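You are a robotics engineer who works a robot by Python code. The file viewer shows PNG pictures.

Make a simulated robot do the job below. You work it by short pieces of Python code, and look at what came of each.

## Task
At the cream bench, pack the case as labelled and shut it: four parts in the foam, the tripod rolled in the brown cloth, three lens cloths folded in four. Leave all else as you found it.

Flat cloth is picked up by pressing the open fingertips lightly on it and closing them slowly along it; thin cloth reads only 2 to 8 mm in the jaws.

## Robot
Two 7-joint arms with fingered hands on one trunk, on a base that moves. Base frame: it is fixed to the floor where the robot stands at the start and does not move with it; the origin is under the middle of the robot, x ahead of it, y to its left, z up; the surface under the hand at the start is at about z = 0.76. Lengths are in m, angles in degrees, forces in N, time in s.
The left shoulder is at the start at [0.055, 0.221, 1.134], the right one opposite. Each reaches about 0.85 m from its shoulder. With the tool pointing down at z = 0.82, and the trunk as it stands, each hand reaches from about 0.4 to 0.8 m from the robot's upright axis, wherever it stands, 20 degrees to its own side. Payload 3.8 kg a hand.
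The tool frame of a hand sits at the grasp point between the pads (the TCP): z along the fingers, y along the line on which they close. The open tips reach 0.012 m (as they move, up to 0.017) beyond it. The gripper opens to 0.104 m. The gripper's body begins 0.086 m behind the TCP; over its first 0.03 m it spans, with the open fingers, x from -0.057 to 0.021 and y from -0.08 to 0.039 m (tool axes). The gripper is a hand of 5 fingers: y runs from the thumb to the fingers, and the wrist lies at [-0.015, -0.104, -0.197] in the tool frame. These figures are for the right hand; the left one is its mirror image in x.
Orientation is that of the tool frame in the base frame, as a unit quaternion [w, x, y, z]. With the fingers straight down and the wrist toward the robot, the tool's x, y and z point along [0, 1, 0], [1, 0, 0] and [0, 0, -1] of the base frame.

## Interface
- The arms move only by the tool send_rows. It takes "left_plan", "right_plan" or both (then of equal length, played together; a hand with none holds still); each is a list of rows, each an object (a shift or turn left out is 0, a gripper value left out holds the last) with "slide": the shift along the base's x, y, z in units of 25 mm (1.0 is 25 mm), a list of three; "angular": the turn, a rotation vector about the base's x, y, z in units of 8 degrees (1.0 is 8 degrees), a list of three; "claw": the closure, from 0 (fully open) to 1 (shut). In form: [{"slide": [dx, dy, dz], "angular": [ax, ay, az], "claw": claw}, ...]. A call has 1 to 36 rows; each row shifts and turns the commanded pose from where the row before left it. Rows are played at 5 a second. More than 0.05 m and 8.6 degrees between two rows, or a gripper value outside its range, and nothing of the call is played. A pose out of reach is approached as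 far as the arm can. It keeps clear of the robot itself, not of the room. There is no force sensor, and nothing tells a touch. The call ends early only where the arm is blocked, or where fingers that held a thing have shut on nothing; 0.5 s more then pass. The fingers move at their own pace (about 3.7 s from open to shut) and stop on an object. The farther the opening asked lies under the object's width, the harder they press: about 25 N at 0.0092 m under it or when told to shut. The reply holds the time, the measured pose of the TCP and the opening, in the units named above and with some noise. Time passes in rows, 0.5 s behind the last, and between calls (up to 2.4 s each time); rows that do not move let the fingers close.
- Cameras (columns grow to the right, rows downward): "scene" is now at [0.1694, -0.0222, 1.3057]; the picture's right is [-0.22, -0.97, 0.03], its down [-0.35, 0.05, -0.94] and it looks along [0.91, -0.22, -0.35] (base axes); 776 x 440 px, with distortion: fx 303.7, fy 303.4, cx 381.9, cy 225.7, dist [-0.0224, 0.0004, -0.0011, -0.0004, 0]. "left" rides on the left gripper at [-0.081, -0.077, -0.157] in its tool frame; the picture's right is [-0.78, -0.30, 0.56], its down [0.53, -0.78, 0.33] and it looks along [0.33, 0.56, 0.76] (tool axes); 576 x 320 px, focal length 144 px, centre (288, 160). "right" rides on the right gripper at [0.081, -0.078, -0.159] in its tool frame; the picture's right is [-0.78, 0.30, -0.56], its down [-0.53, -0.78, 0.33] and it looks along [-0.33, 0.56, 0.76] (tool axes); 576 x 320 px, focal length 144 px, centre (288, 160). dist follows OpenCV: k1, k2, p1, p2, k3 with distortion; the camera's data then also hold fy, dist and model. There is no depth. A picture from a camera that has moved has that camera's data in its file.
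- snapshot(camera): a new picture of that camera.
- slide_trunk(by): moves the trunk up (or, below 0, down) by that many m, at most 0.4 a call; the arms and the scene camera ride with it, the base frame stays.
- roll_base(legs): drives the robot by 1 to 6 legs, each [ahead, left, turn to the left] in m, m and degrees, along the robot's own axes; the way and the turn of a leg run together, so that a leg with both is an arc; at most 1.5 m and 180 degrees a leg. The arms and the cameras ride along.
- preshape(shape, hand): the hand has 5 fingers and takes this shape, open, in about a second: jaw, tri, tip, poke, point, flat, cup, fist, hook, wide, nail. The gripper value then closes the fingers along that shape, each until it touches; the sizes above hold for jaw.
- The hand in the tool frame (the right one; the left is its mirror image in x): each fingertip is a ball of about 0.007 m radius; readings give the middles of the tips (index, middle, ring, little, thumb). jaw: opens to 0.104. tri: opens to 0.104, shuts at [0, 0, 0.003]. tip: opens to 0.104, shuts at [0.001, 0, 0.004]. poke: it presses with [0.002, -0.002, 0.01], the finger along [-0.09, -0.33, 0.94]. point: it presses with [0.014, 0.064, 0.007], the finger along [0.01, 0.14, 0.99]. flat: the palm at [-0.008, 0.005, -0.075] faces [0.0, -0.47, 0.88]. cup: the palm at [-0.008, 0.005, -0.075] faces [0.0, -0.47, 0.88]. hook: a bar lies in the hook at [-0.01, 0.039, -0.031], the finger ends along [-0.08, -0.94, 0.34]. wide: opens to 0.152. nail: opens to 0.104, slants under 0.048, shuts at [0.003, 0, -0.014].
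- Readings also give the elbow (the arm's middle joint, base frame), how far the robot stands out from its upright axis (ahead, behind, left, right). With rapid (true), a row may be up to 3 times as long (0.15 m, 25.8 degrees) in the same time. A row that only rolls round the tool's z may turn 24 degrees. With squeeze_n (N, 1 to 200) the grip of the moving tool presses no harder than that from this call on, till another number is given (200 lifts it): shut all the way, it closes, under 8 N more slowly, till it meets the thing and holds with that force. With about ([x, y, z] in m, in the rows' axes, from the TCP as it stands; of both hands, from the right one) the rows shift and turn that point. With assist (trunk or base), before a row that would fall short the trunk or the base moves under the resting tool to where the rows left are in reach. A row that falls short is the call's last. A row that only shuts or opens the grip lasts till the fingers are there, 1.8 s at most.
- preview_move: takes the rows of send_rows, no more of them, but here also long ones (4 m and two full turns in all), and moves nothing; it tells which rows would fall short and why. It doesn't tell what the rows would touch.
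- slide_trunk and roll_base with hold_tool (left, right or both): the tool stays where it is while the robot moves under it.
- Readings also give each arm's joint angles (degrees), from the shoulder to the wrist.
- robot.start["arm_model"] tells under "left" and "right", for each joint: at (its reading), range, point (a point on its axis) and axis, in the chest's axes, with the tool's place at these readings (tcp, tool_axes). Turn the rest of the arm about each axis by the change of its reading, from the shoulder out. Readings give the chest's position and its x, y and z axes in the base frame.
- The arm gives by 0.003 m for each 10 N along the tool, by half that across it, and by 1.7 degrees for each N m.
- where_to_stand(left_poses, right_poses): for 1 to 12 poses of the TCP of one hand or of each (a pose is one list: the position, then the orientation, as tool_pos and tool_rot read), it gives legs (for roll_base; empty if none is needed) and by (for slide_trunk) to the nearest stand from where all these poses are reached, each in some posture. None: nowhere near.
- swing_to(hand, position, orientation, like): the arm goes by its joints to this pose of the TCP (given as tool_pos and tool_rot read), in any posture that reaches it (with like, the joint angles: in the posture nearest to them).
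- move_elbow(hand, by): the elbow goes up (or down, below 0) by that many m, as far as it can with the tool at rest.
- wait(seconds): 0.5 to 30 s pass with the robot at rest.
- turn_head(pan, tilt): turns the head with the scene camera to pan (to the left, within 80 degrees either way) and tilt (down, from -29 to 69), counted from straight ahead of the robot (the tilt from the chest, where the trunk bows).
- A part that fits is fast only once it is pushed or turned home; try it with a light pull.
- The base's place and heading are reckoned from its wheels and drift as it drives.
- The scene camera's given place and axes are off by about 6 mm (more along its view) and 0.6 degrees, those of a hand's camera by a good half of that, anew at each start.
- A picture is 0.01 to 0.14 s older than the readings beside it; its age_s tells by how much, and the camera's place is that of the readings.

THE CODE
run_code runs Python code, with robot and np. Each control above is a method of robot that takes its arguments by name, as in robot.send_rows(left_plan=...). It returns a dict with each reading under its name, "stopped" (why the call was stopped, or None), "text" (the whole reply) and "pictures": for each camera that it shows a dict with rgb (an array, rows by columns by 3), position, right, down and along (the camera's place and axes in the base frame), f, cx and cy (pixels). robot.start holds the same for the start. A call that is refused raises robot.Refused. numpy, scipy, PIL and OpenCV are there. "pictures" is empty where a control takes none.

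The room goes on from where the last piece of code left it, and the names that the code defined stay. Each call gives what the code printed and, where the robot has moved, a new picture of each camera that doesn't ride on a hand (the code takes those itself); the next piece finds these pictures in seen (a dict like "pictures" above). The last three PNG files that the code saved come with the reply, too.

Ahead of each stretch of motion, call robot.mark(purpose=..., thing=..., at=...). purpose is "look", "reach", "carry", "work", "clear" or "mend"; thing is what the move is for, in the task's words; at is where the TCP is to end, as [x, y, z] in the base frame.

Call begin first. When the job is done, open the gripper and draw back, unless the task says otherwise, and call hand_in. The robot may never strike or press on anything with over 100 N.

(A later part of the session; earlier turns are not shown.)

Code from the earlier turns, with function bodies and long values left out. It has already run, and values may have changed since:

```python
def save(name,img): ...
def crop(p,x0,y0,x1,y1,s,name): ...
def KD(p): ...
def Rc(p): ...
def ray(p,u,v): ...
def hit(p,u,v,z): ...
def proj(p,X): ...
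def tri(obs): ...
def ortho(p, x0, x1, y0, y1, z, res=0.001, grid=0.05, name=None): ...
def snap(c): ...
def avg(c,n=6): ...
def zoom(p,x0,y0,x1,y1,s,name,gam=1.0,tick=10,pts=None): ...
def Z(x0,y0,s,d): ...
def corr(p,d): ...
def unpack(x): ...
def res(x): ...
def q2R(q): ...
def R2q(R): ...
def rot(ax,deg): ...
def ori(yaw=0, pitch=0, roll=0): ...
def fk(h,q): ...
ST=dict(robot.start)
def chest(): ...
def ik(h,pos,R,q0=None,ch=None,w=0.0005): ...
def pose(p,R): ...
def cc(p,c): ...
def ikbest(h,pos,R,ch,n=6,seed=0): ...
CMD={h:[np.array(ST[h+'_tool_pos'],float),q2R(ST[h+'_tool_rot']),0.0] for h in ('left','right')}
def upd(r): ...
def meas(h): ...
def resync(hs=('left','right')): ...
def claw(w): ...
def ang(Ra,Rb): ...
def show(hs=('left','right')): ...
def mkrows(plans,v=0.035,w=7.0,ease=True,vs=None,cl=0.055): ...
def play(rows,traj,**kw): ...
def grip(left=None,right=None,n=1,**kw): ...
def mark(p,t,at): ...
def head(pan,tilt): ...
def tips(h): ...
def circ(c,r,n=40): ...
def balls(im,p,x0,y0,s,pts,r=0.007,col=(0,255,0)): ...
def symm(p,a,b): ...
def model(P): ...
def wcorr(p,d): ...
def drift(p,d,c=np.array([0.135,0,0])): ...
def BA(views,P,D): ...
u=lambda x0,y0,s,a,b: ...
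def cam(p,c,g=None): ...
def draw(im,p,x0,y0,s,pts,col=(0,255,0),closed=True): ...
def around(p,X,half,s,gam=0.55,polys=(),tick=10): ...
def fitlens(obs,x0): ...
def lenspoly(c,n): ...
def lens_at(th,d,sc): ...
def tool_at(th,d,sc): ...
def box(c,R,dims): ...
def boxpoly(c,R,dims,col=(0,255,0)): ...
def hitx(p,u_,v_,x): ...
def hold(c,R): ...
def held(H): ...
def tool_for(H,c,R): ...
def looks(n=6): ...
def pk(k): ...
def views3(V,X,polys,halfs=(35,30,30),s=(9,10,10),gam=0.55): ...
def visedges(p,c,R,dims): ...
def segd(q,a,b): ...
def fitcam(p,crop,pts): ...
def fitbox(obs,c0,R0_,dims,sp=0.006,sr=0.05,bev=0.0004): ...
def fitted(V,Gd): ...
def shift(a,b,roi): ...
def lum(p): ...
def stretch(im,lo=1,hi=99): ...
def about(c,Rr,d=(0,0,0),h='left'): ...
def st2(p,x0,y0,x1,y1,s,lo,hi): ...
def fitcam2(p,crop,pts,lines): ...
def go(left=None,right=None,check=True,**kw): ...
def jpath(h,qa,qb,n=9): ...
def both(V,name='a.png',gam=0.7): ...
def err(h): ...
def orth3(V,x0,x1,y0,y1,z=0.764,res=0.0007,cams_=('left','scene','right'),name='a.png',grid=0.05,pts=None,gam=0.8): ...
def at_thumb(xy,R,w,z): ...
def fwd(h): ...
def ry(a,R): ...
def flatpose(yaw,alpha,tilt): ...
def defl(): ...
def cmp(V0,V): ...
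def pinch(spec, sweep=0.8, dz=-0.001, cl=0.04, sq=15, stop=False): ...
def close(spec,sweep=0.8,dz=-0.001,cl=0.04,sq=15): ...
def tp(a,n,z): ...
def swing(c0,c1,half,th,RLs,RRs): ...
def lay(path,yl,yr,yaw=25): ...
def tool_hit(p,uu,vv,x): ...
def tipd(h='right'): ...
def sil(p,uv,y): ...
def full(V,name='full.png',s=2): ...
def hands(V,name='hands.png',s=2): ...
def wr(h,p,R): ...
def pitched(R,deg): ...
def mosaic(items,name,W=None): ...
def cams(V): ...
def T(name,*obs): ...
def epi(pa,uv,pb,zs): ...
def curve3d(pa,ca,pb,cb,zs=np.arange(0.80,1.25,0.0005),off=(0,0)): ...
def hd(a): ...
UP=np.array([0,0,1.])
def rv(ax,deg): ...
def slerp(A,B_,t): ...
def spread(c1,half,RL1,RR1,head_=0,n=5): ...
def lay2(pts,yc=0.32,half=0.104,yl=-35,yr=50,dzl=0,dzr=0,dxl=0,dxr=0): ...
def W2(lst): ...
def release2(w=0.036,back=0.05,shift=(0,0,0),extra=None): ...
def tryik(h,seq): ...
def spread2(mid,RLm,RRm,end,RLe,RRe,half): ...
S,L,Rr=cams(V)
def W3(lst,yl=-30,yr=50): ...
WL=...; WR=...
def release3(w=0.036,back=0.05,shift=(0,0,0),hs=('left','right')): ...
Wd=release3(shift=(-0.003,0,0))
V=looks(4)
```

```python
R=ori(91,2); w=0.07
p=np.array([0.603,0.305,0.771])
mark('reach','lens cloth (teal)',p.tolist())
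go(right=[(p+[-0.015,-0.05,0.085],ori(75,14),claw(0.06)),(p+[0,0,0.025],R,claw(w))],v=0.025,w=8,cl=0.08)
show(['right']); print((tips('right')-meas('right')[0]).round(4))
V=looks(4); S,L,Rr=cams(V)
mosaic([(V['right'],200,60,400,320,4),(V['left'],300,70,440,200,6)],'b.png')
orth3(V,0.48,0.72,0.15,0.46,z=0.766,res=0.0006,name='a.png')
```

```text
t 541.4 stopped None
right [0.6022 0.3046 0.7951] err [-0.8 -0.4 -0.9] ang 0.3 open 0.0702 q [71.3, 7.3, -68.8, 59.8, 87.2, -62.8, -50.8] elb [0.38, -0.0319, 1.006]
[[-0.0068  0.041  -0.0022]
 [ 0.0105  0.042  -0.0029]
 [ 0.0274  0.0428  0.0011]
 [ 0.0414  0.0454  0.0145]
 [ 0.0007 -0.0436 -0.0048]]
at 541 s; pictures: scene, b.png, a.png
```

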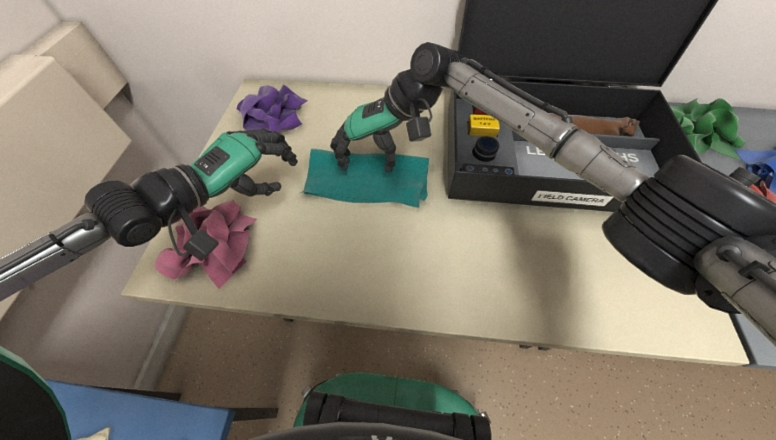

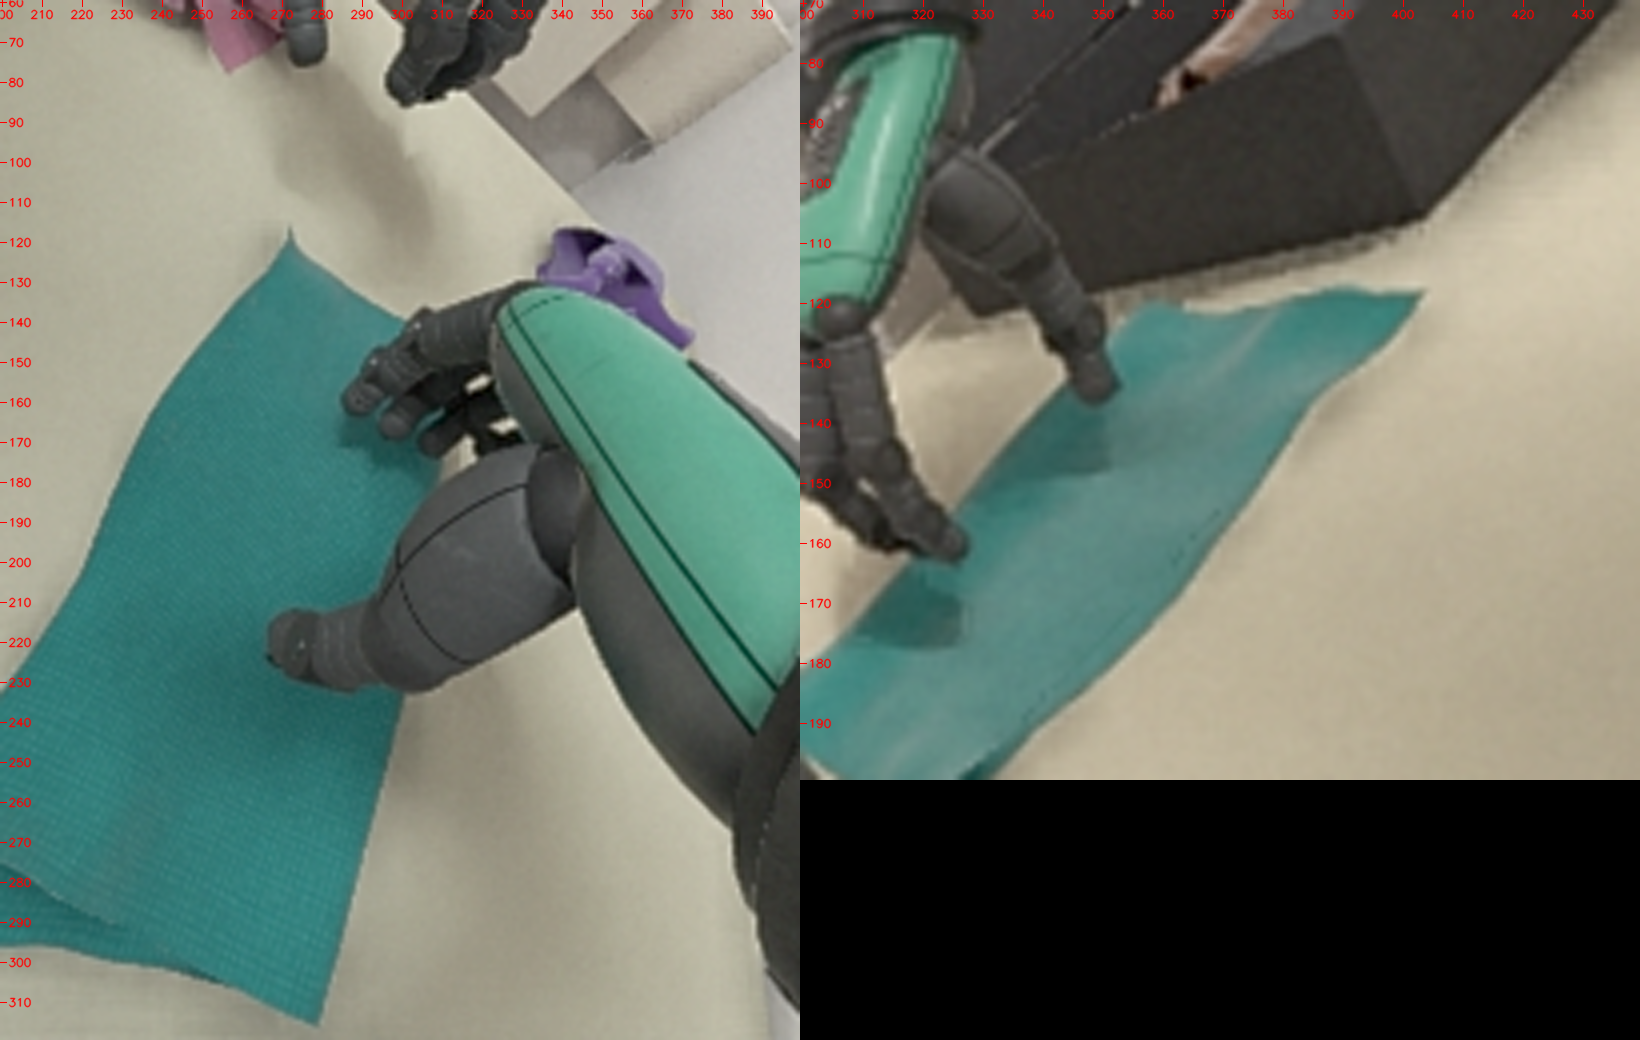

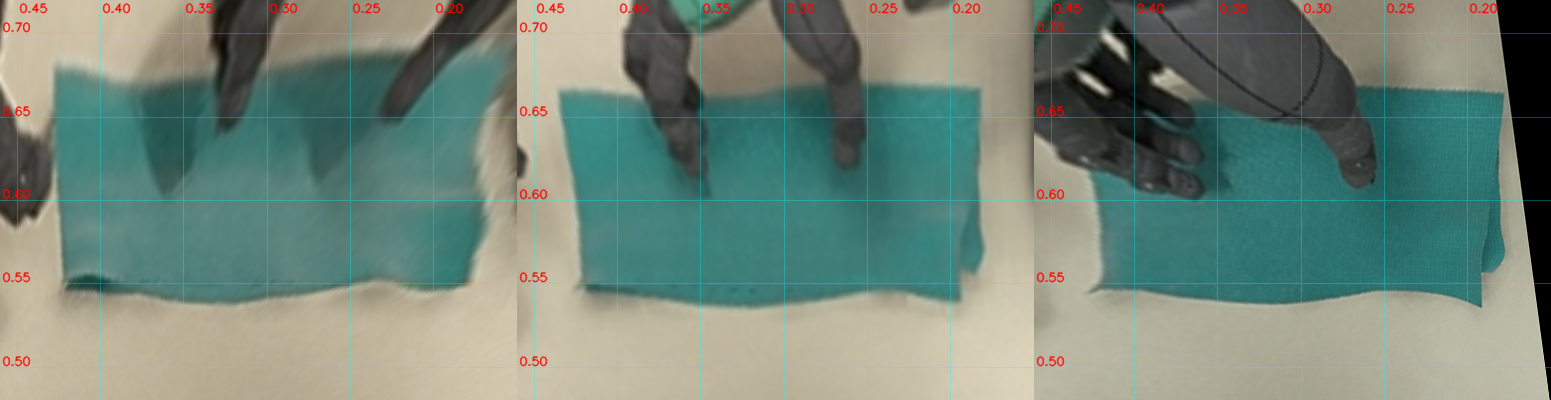

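```python
R=ori(91,1); p=np.array([0.605,0.306,0.7705])
mark('work','lens cloth (teal)',p.tolist())
pinch({'right':(p,R,w)},sweep=0.0,cl=0.045)
V=looks(4); S,L,Rr=cams(V)
mosaic([(V['right'],200,110,340,290,5),(V['left'],290,90,420,210,7)],'b.png')
orth3(V,0.48,0.72,0.15,0.46,z=0.766,res=0.0006,name='a.png')
```

```text
press {'right': [-0.3, -0.2, -0.7]}
!! stopped in row 5 (right hand): the held thing left the tool; the commanded pose is now the measured one []
t 547.8 stopped None
right [0.6048 0.3054 0.7698] err [ 0.2 -0.2 -0.1] ang 0.0 open 0.0 q [70.0, 5.1, -69.3, 55.2, 86.3, -61.6, -53.6] elb [0.3769, -0.0199, 0.9999]
at 548 s; pictures: scene, b.png, a.png
```

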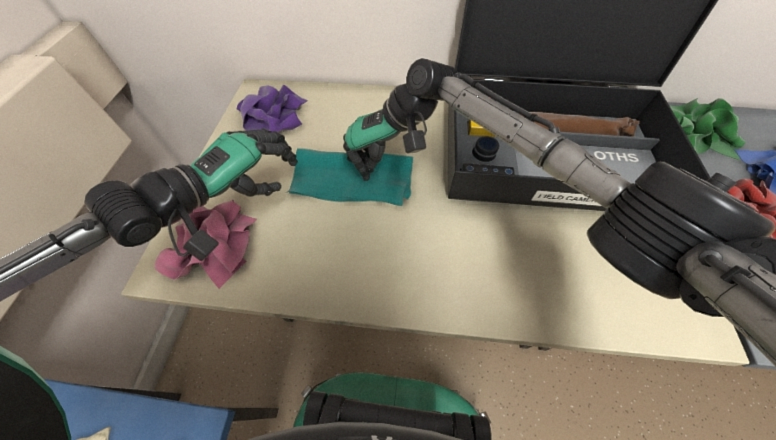

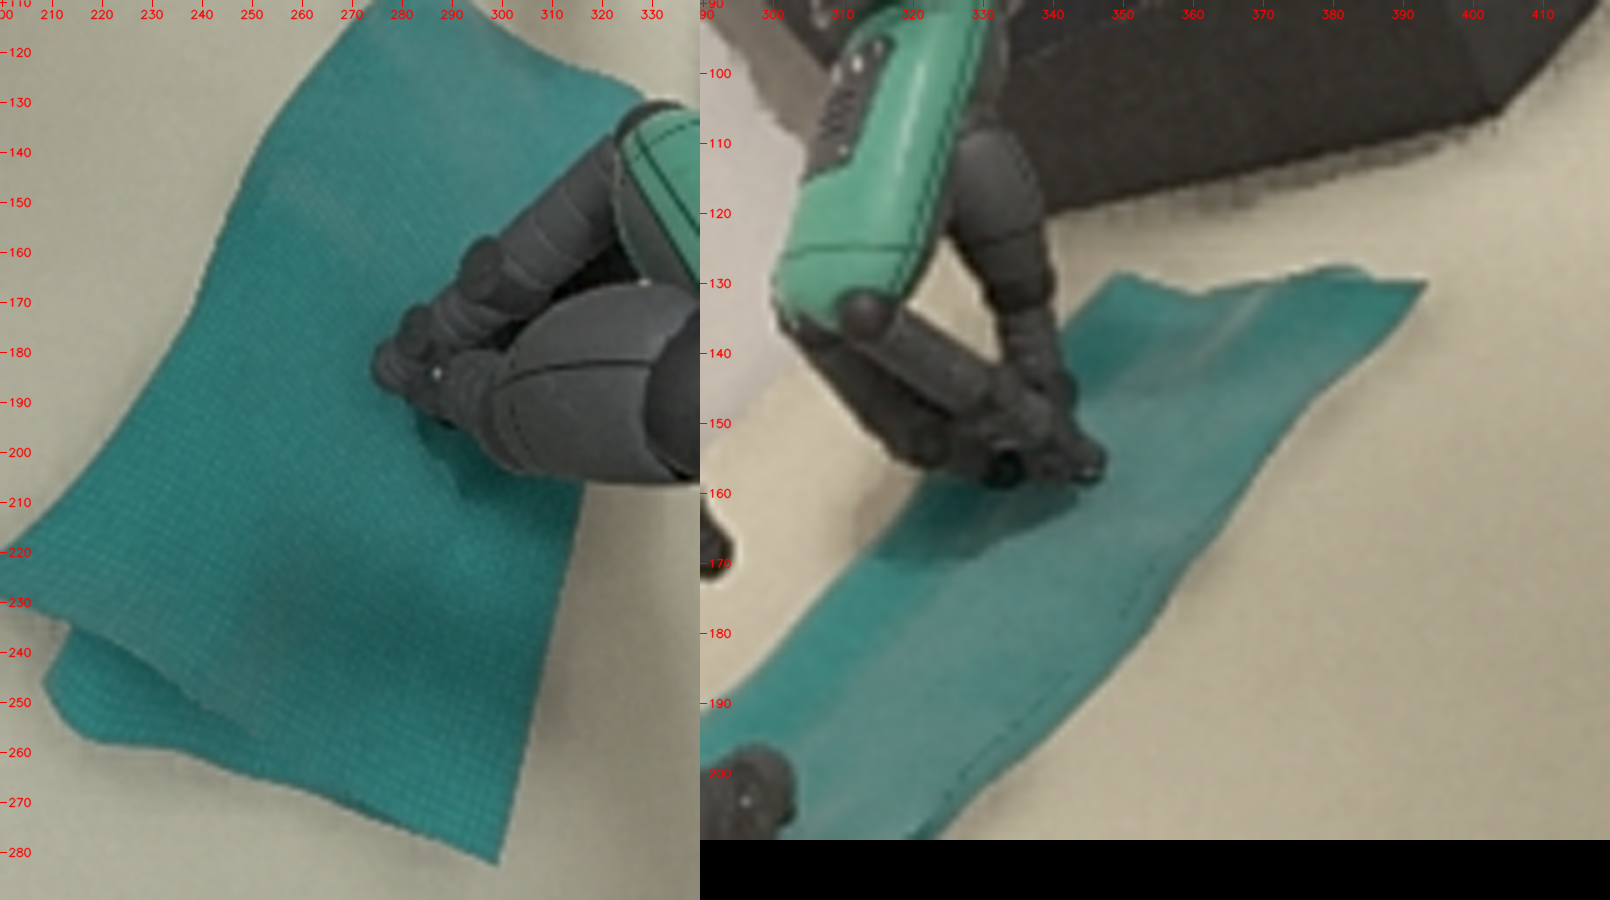

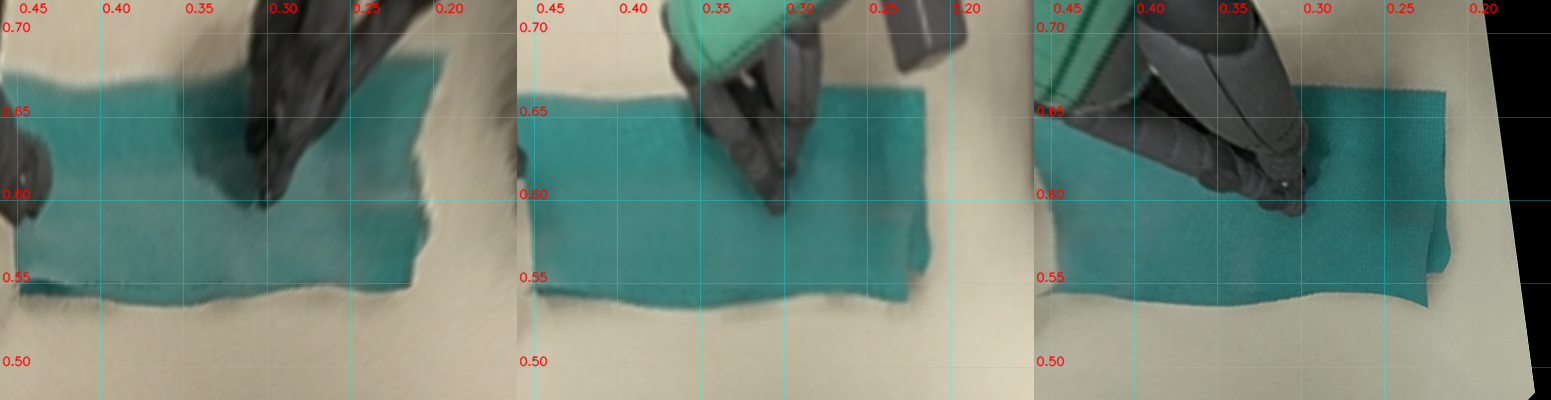

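```python
def press(h,p,R,w,want=0.003,zmin=0.760):
    p=np.array(p,float)
    go(**{h:[(p,R,claw(w))]},v=0.012)
    for i in range(3):
        e=(meas(h)[0]-CMD[h][0])[2]; print('z',p[2].round(4),'err',round(e*1000,1))
        if e>want-0.0008: break
        p=p.copy(); p[2]=max(zmin,p[2]-(want-max(e,0)))
        go(**{h:[(p,R,claw(w))]},v=0.012)
    return p
w=0.064
p=np.array([0.606,0.338,0.766])
mark('mend','lens cloth (teal)',p.tolist())
pc=CMD['right'][0].copy(); pl,Rl,cl_=CMD['left']
go(right=[(pc+[0,0.002,0.016],R,claw(0.004)),(p+[0,-0.01,0.028],R,claw(0.04)),(p+[0,0,0.02],R,claw(w))],
   left=[(pl+[-0.004,0.01,0.005],Rl,cl_),(pl+[-0.012,0.035,0.02],ori(-32,30),cl_),(np.array([0.505,0.48,0.88]),ori(-35,25),cl_)],v=0.016,cl=0.09)
p=press('right',p,R,w)
print((tips('right')).round(4))
```

```text
z 0.766 err 3.1
[[0.5987 0.3764 0.7652]
 [0.6166 0.3766 0.7665]
 [0.6327 0.3792 0.7696]
 [0.6467 0.3807 0.7816]
 [0.6064 0.2974 0.7658]]
at 551 s; pictures: scene
```

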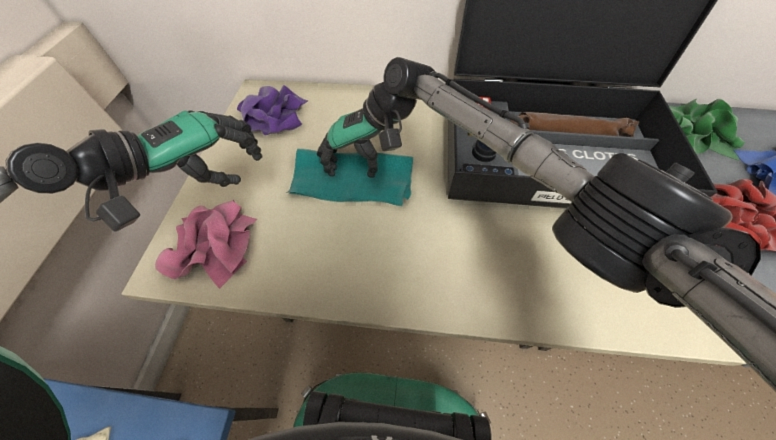

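```python
close({'right':(p,R,w)},sweep=0.0,dz=-0.0005,cl=0.04)
V=looks(4); S,L,Rr=cams(V)
mosaic([(V['right'],200,110,340,290,5),(V['left'],290,90,420,210,7)],'b.png')
orth3(V,0.48,0.72,0.17,0.48,z=0.766,res=0.0006,name='a.png')
```

```text
t 556.5 stopped None
right [0.6063 0.3383 0.7682] err [0.3 0.3 2.7] ang 0.3 open 0.0105 q [70.8, -2.0, -68.6, 46.9, 85.5, -60.7, -55.1] elb [0.376, 0.016, 1.005]
at 557 s; pictures: scene, b.png, a.png
```

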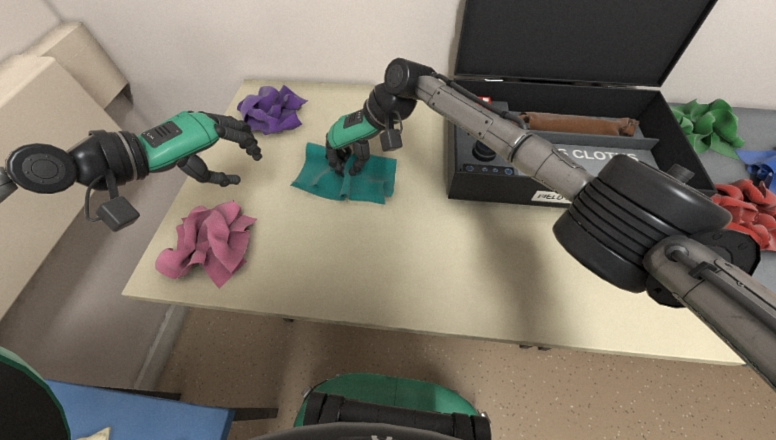

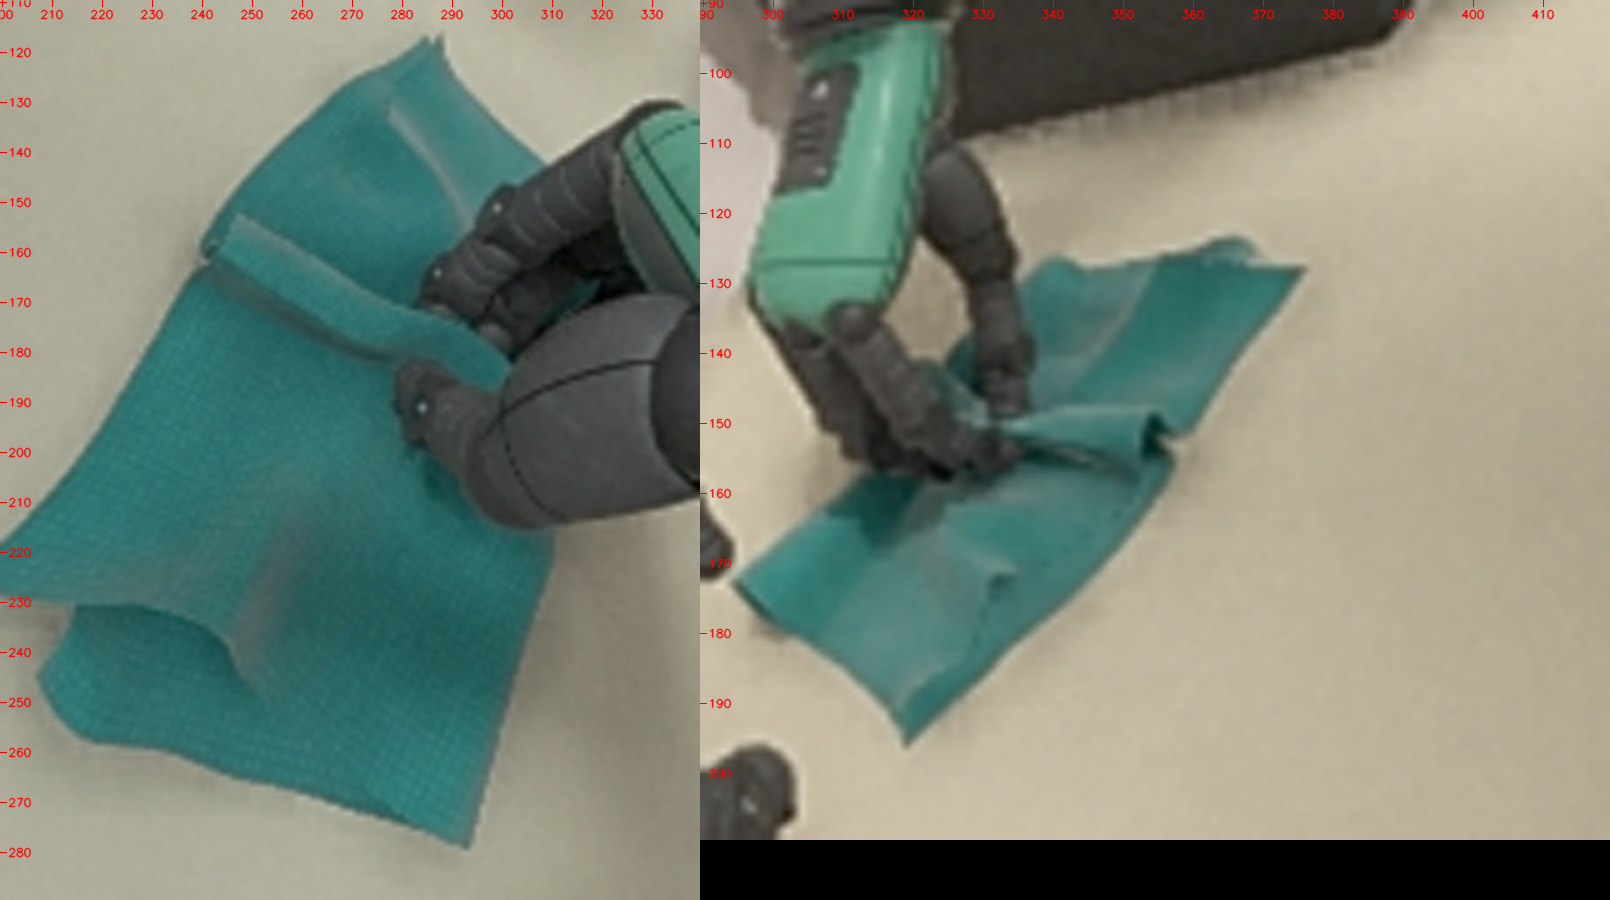

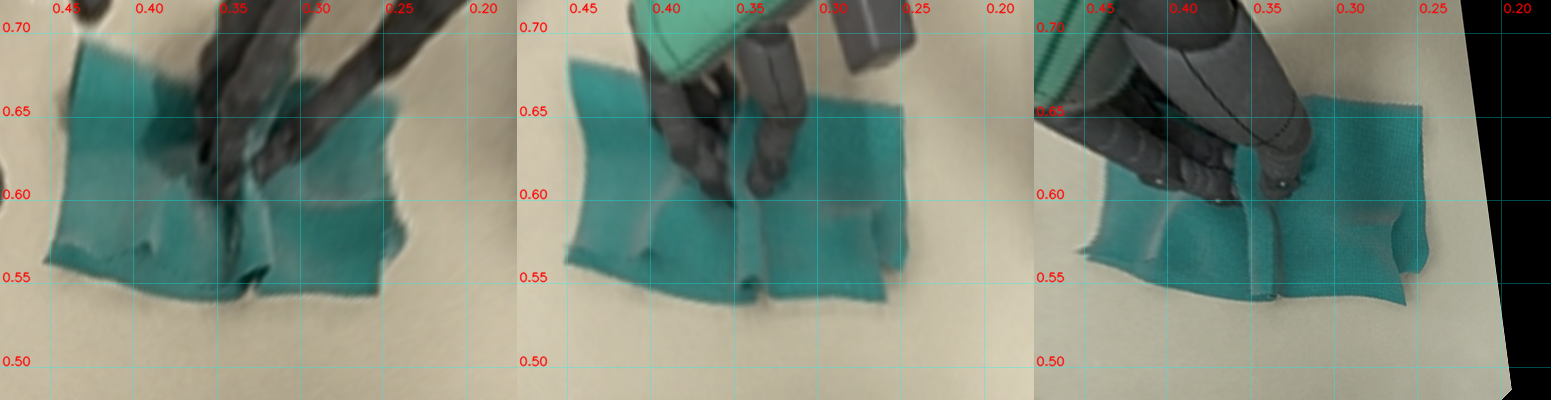

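```python
pc=CMD['right'][0].copy()
mark('carry','lens cloth (teal)',[0.66,-0.19,0.79])
go(right=[(pc+[0,0,0.05],R,1),(np.array([0.606,0.325,0.915]),ori(90,2),1)],v=0.016)
show(['right'])
V=looks(4); S,L,Rr=cams(V)
mosaic([(V['right'],220,140,340,280,5),(V['left'],290,50,430,190,5),(V['scene'],290,90,400,190,6)],'b.png')
```

```text
t 559.2 stopped None
right [0.6065 0.3255 0.9158] err [0.5 0.5 0.8] ang 0.2 open 0.007 q [81.0, 5.5, -64.4, 63.7, 87.4, -71.2, -40.1] elb [0.3981, -0.0229, 1.0541]
at 559 s; pictures: scene, b.png
```

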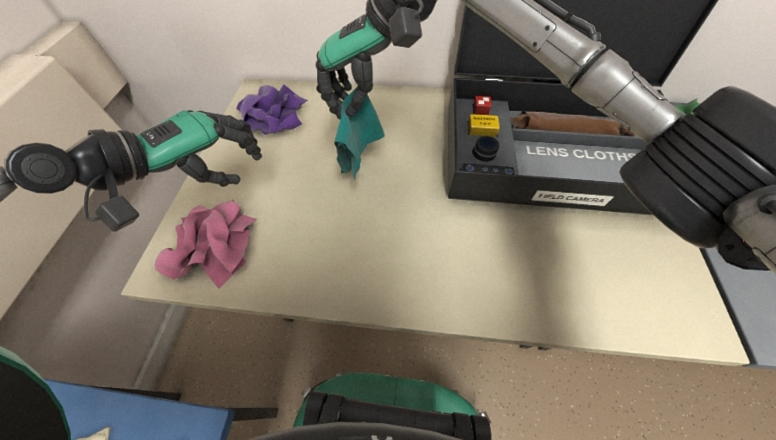

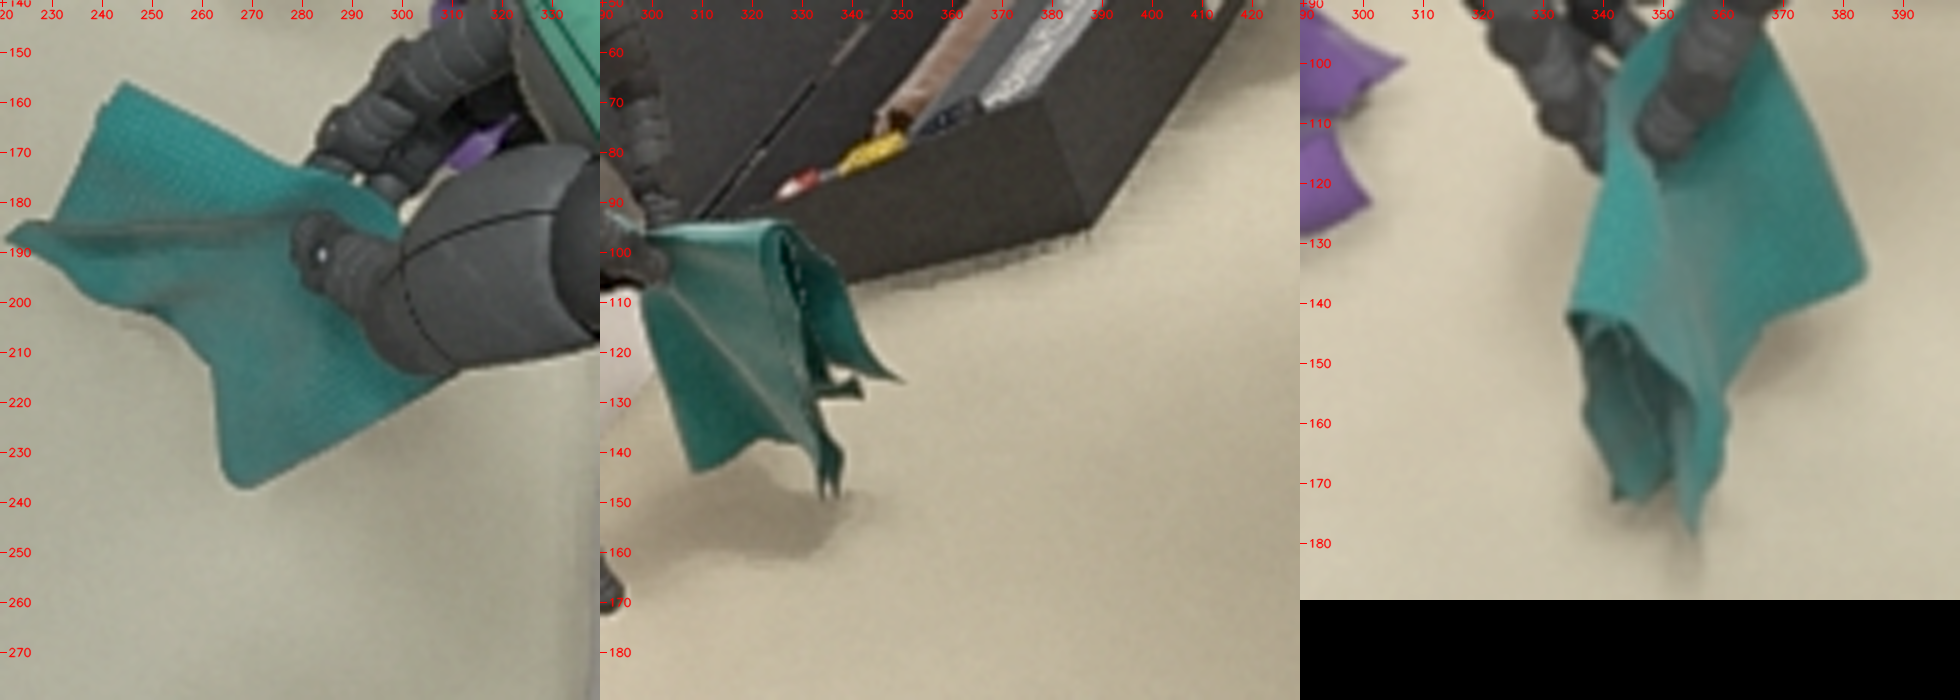

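```python
V=looks(6); S,L,Rr=cams(V)
mosaic([(V['right'],215,140,335,260,6),(V['left'],280,75,370,165,7),(V['scene'],315,85,395,190,7)],'b.png')
T('Rfar',(S,383,135),(Rr,268,237))
T('Rnear',(S,355,179),(Rr,220,187),(L,351,126))
T('Lnear',(S,342,173),(L,335,149))
T('ridge',(S,335,142),(Rr,244,156),(L,325,94))
print([hit(L,308,144,z).round(3) for z in (0.81,0.83,0.85)])
```

```text
Rfar [0.6501 0.2734 0.8326] [[0.8, 0.1], [0.3, -1.0]]
Rnear [0.5439 0.3102 0.8258] [[-0.0, -0.4], [-0.4, 0.1], [-0.0, 0.2]]
Lnear [0.5824 0.3458 0.7917] [[0.0, 0.1], [-0.1, -0.0]]
ridge [0.5396 0.3294 0.9147] [[1.1, -1.1], [-2.5, -0.9], [-1.2, 1.2]]
[array([0.662, 0.354, 0.81 ]), array([0.627, 0.369, 0.83 ]), array([0.592, 0.385, 0.85 ])]
at 560 s; pictures: b.png
```

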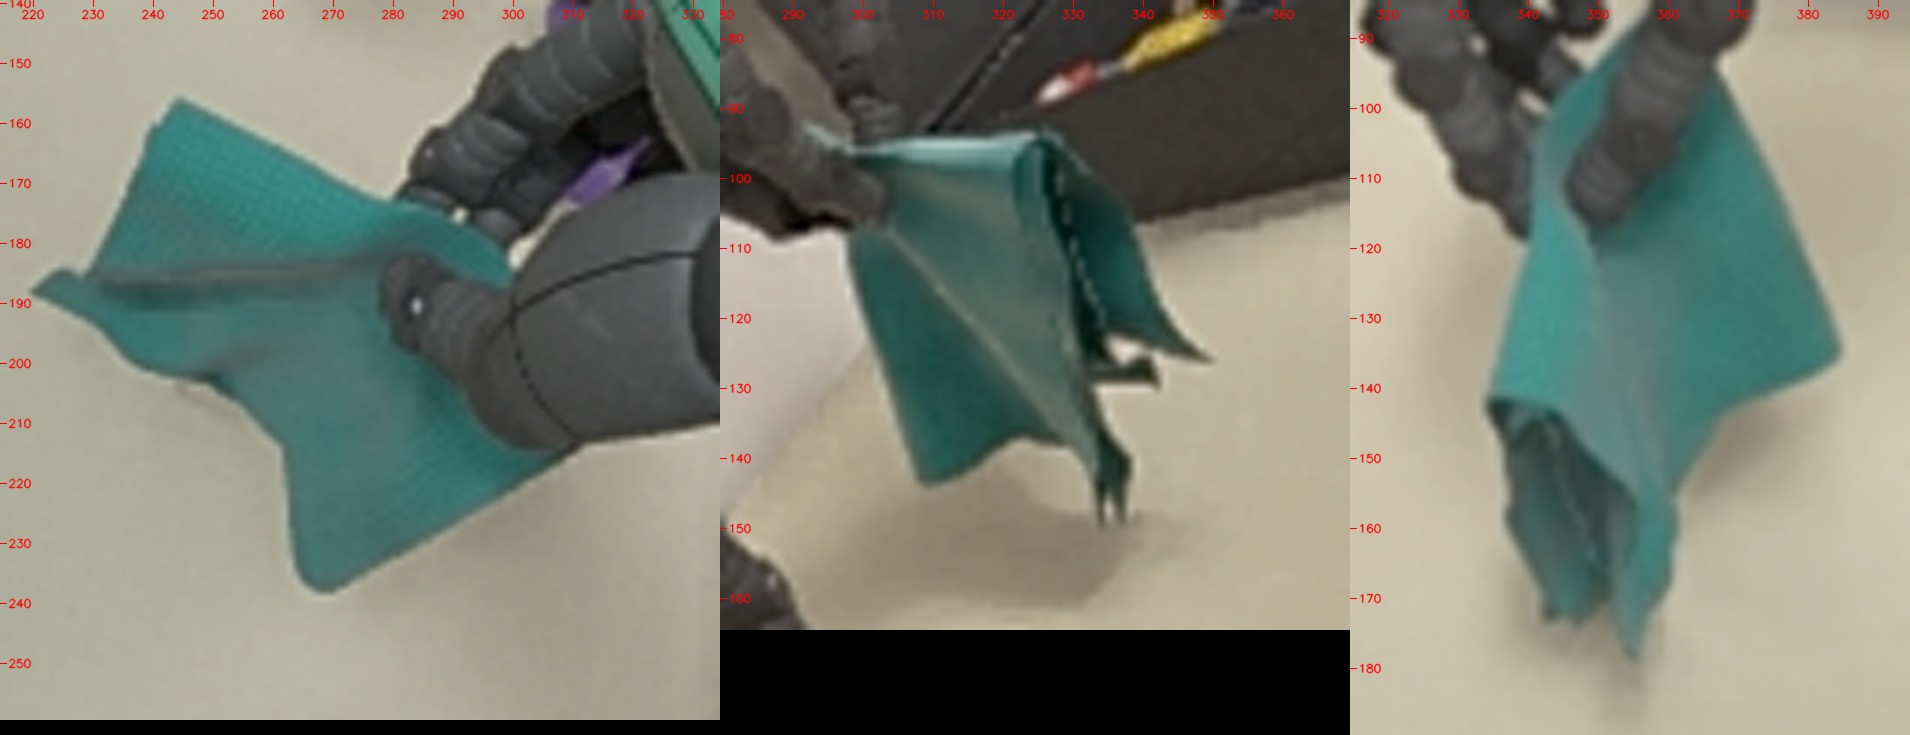

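```python
def simpath(h,wps,n=6,verbose=True):
    q=np.array(ST[h+'_joint angles'],float); pa,Ra=CMD[h][0].copy(),CMD[h][1].copy()
    for pb,Rb in wps:
        worst=0
        for t in np.linspace(0,1,n+1)[1:]:
            o=ik(h,pa+(np.array(pb)-pa)*t,slerp(Ra,Rb,t),q); q=o[0]; worst=max(worst,float(o[1]))
        if verbose: print(np.round(pb,3),q.round(0),round(worst,4),'elb',o[2][3].round(2))
        pa,Ra=np.array(pb),Rb
simpath('right',[((0.62,0.15,1.03),ori(10,10)),((0.66,-0.10,1.02),ori(-60,5)),((0.66,-0.14,1.0),ori(-90,5)),((0.66,-0.29,0.86),ori(-90,15)),((0.66,-0.18,0.79),ori(-90,20)),((0.66,0.0,1.0),ori(-90,5)),((0.66,-0.16,0.86),ori(-90,15)),((0.66,-0.05,0.79),ori(-90,10))])
```

```text
[0.62 0.15 1.03] [ 81.  34. -58. 111.  43. -89.  53.] 0.0 elb [ 0.37 -0.16  1.07]
[ 0.66 -0.1   1.02] [  91.   44.  -67.   91.   40. -113.   89.] 0.0001 elb [ 0.34 -0.2   1.11]
[ 0.66 -0.14  1.  ] [ 111.   39.  -99.   74.   62. -113.  117.] 0.0 elb [ 0.36 -0.18  1.18]
[ 0.66 -0.29  0.86] [  98.   46. -109.   66.   50.  -93.  116.] 0.0 elb [ 0.34 -0.21  1.12]
[ 0.66 -0.18  0.79] [  90.   30. -110.   61.   49.  -99.  129.] 0.0 elb [ 0.38 -0.14  1.08]
[0.66 0.   1.  ] [ 117.   18. -110.   66.   80. -113.  129.] 0.0 elb [ 0.39 -0.09  1.21]
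[ 0.66 -0.16  0.86] [ 107.   31. -123.   70.   66.  -98.  130.] 0.0 elb [ 0.38 -0.15  1.15]
[ 0.66 -0.05  0.79] [  97.   17. -119.   60.   70.  -97.  137.] 0.0 elb [ 0.4  -0.08  1.11]
at 560 s; pictures: none, as the robot has not moved
```

```python
RG=ori(-88,118)
pRh=np.array([0.58,0.30,1.19])
Gp=pRh+[0.02,0.02,-0.102]
pre=Gp+[0,0.018,-0.06]
mark('mend','lens cloth (teal), end of the strip',Gp.tolist())
go(right=[(np.array([0.595,0.315,1.03]),ori(90,3),1),(np.array([0.585,0.305,1.14]),ori(90,3),1),(pRh,ori(90,3),1)],
   left=[(np.array([0.53,0.47,0.94]),ori(-50,52),claw(0.04)),(np.array([0.57,0.42,1.0]),ori(-72,88),claw(0.04)),(pre,RG,claw(0.04))],v=0.022,w=8)
show()
V=looks(4); S,L,Rr=cams(V)
mosaic([(V['scene'],270,0,410,100,6),(V['left'],235,110,345,230,7)],'b.png')
print(proj(S,tips('left')))
```

```text
t 563.4 stopped None
left [0.6001 0.3363 1.0268] err [ 0.1 -1.7 -1.2] ang 0.3 open 0.0398 q [39.5, 0.3, 7.7, 55.4, 151.2, -95.8, -87.8] elb [0.287, 0.4261, 0.897]
right [0.5798 0.2994 1.1902] err [-0.2 -0.6  0.2] ang 0.4 open 0.007 q [108.4, 1.8, -52.9, 54.3, 98.3, -92.4, -30.8] elb [0.401, -0.007, 1.1979]
[[316.7344  23.6452]
 [318.8692  16.9157]
 [319.8909  12.4875]
 [313.7679   8.8247]
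 [342.4804  61.607 ]]
at 564 s; pictures: scene, b.png
```

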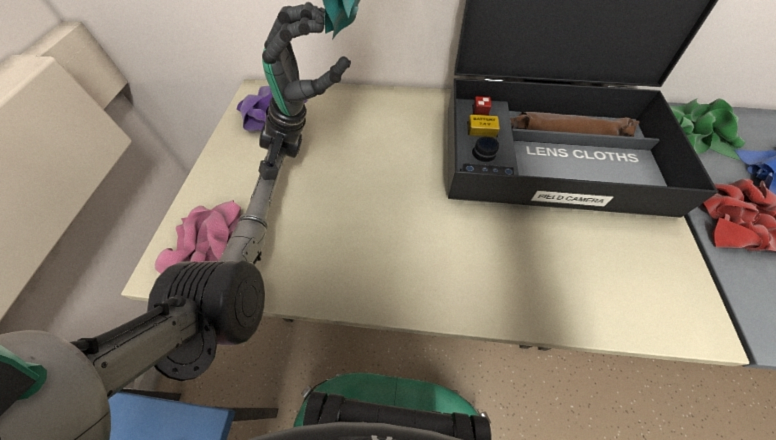

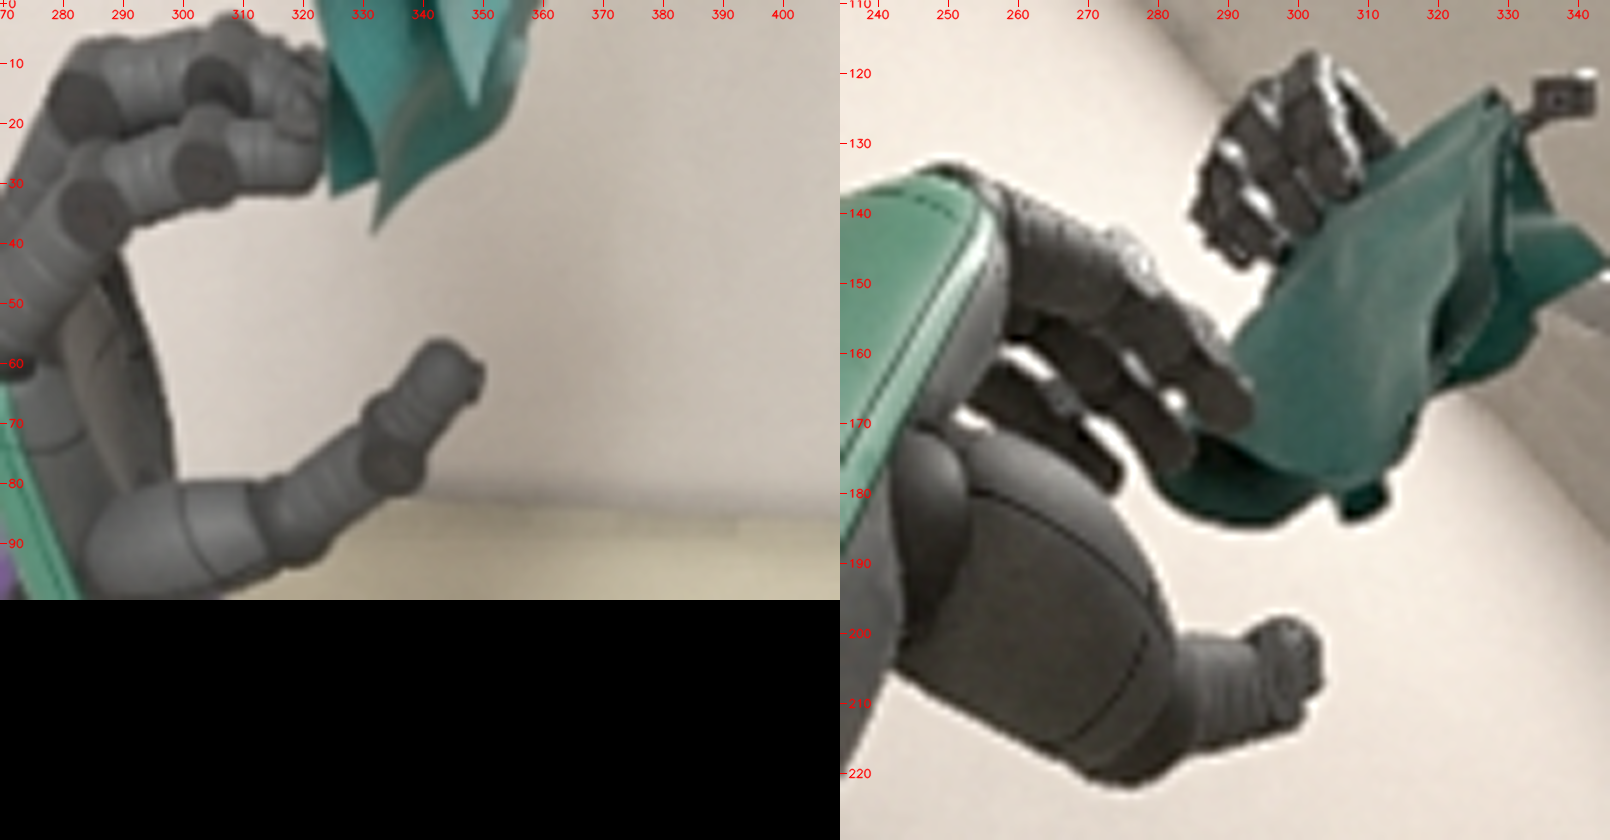

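```python
V=looks(8); S,L,Rr=cams(V)
zoom(V['left'],270,115,350,195,12,'a.png',0.5,5)
mosaic([(V['scene'],305,0,375,50,12),(V['right'],210,140,310,250,7)],'b.png')
print(proj(Rr,tips('left')),L['position'])
```

```text
[[261.1767 184.9556]
 [267.4401 187.8105]
 [273.2862 190.1203]
 [279.4925 188.6956]
 [250.5504 199.7019]] [0.5154 0.4411 0.8783]
at 564 s; pictures: a.png, b.png
```

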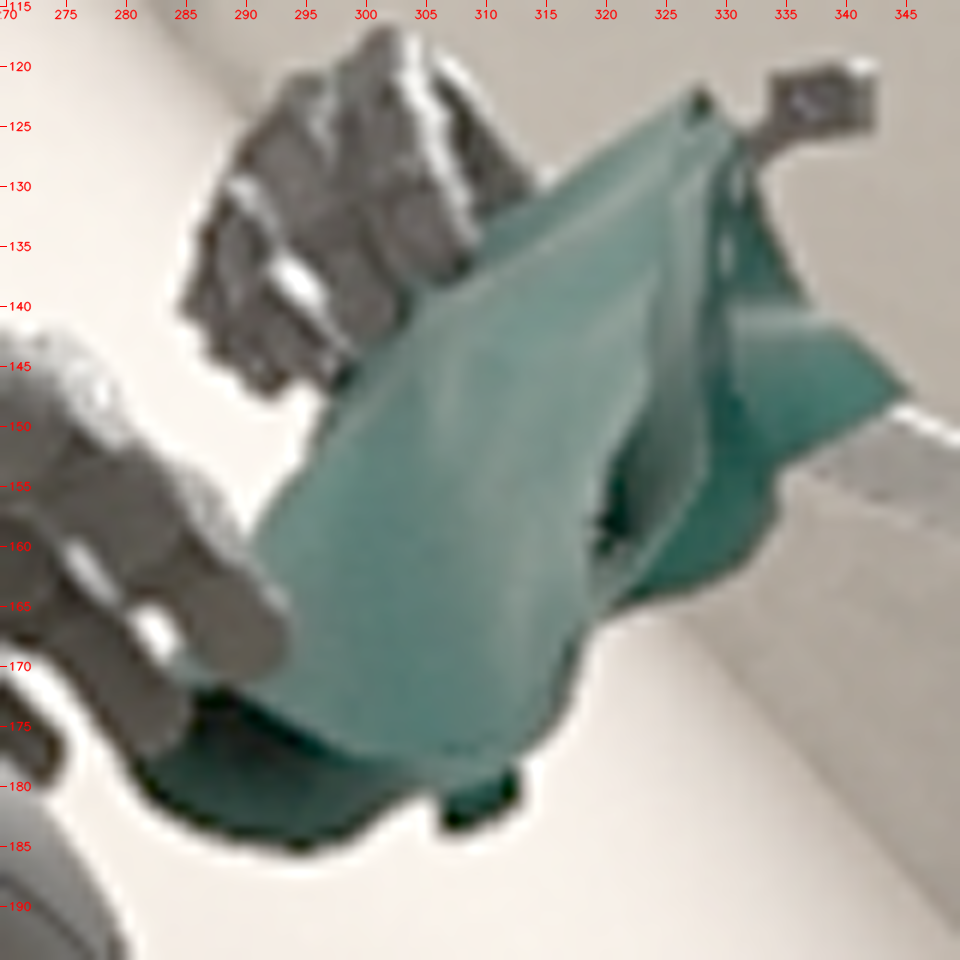

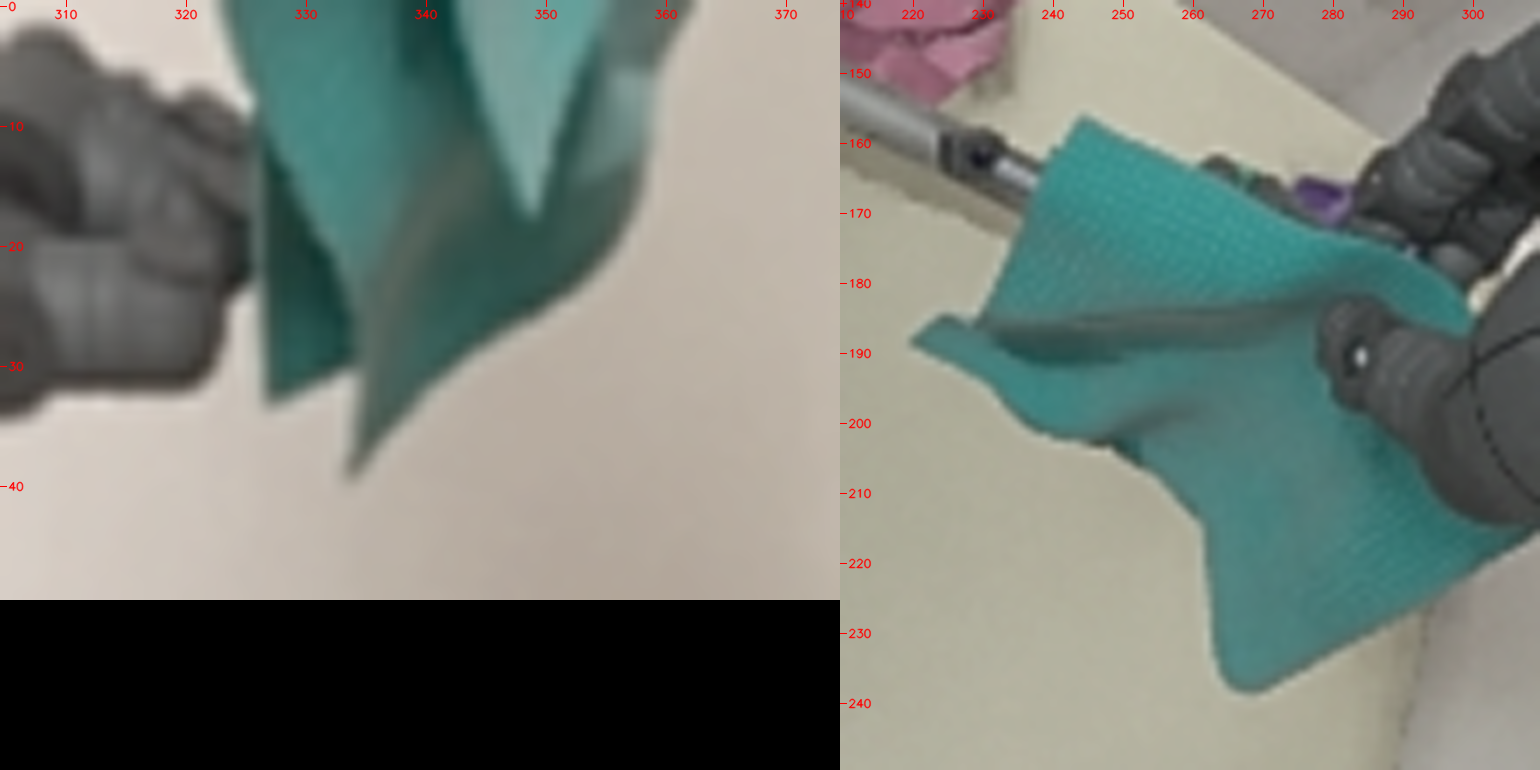

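```python
o=np.array([-1.0,1.5])
T('outer corner',(S,*(np.array([326.7,33.5])+o)),(L,319,157.5))
T('inner corner',(S,*(np.array([333.5,39.5])+o)),(L,319,163.5))
print(curve3d(S,np.array([(333.5,39.5),(337,35),(341,31),(346,27.5),(351,24),(356,19),(358.5,10)])+o,L,[(319,163.5),(317.5,170),(315,176),(310,179),(304,180.5),(298,185),(290,185),(283,181)]))
T('Rnear',(S,*(np.array([348.5,18])+o)),(L,345,147.5),(Rr,219.5,188))
T('Rfar',(L,308,184),(Rr,268,238.5))
for uv in [(283,176),(290,173),(298,178),(294,186)]:
    print(uv,[hit(L,*uv,z).round(3) for z in (1.07,1.085)])
print(tips('left')-meas('left')[0])
```

```text
outer corner [0.5551 0.3247 1.0604] [[-1.7, -1.1], [0.8, 1.1]]
inner corner [0.5593 0.3199 1.0526] [[-2.3, -1.6], [1.2, 1.6]]
[[0.5991 0.3298 1.03   0.1134]
 [0.5683 0.3152 1.0515 0.0802]
 [0.5887 0.3155 1.046  0.0275]
 [0.578  0.306  1.0555 0.0094]
 [0.5792 0.2999 1.059  1.7481]
 [0.5816 0.294  1.0635 2.8508]
 [0.5839 0.2907 1.072  1.2666]]
Rnear [0.5178 0.2878 1.0954] [[-1.4, -2.2], [1.4, 1.9], [0.5, -1.3]]
Rfar [0.6225 0.2472 1.1157] [[1.8, 0.8], [2.3, -1.7]]
(283, 176) [array([0.624, 0.331, 1.07 ]), array([0.633, 0.322, 1.085])]
(290, 173) [array([0.611, 0.328, 1.07 ]), array([0.619, 0.319, 1.085])]
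(298, 178) [array([0.608, 0.31 , 1.07 ]), array([0.615, 0.3  , 1.085])]
(294, 186) [array([0.625, 0.301, 1.07 ]), array([0.633, 0.29 , 1.085])]
[[-0.0061  0.0086  0.0256]
 [ 0.0104  0.0101  0.0258]
 [ 0.0271  0.0133  0.0235]
 [ 0.0425  0.026   0.0208]
 [ 0.     -0.0156 -0.0241]]
at 564 s; pictures: none, as the robot has not moved
```

```python
Gp=np.array([0.596,0.306,1.079])
go(left=[(Gp+[0.001,0.012,-0.035],RG,claw(0.052)),(Gp+[0,0.002,-0.012],RG,claw(0.052)),(Gp,RG,claw(0.044)),(Gp,RG,1)],v=0.012,cl=0.07,squeeze_n=15)
grip(left=1,squeeze_n=15)
show()
V=looks(5); S,L,Rr=cams(V)
zoom(V['left'],265,125,350,205,10,'a.png',0.5,5)
mosaic([(V['scene'],285,0,385,60,9)],'b.png')
```

```text
t 569.6 stopped None
left [0.5962 0.3048 1.0779] err [ 0.2 -1.2 -1.1] ang 0.4 open 0.0 q [37.0, -1.4, 3.6, 68.1, 151.8, -84.9, -86.8] elb [0.277, 0.415, 0.8892]
right [0.5801 0.2997 1.1897] err [ 0.1 -0.3 -0.3] ang 0.4 open 0.007 q [108.3, 1.7, -53.0, 54.2, 98.2, -92.4, -30.9] elb [0.401, -0.007, 1.1979]
at 570 s; pictures: scene, a.png, b.png
```

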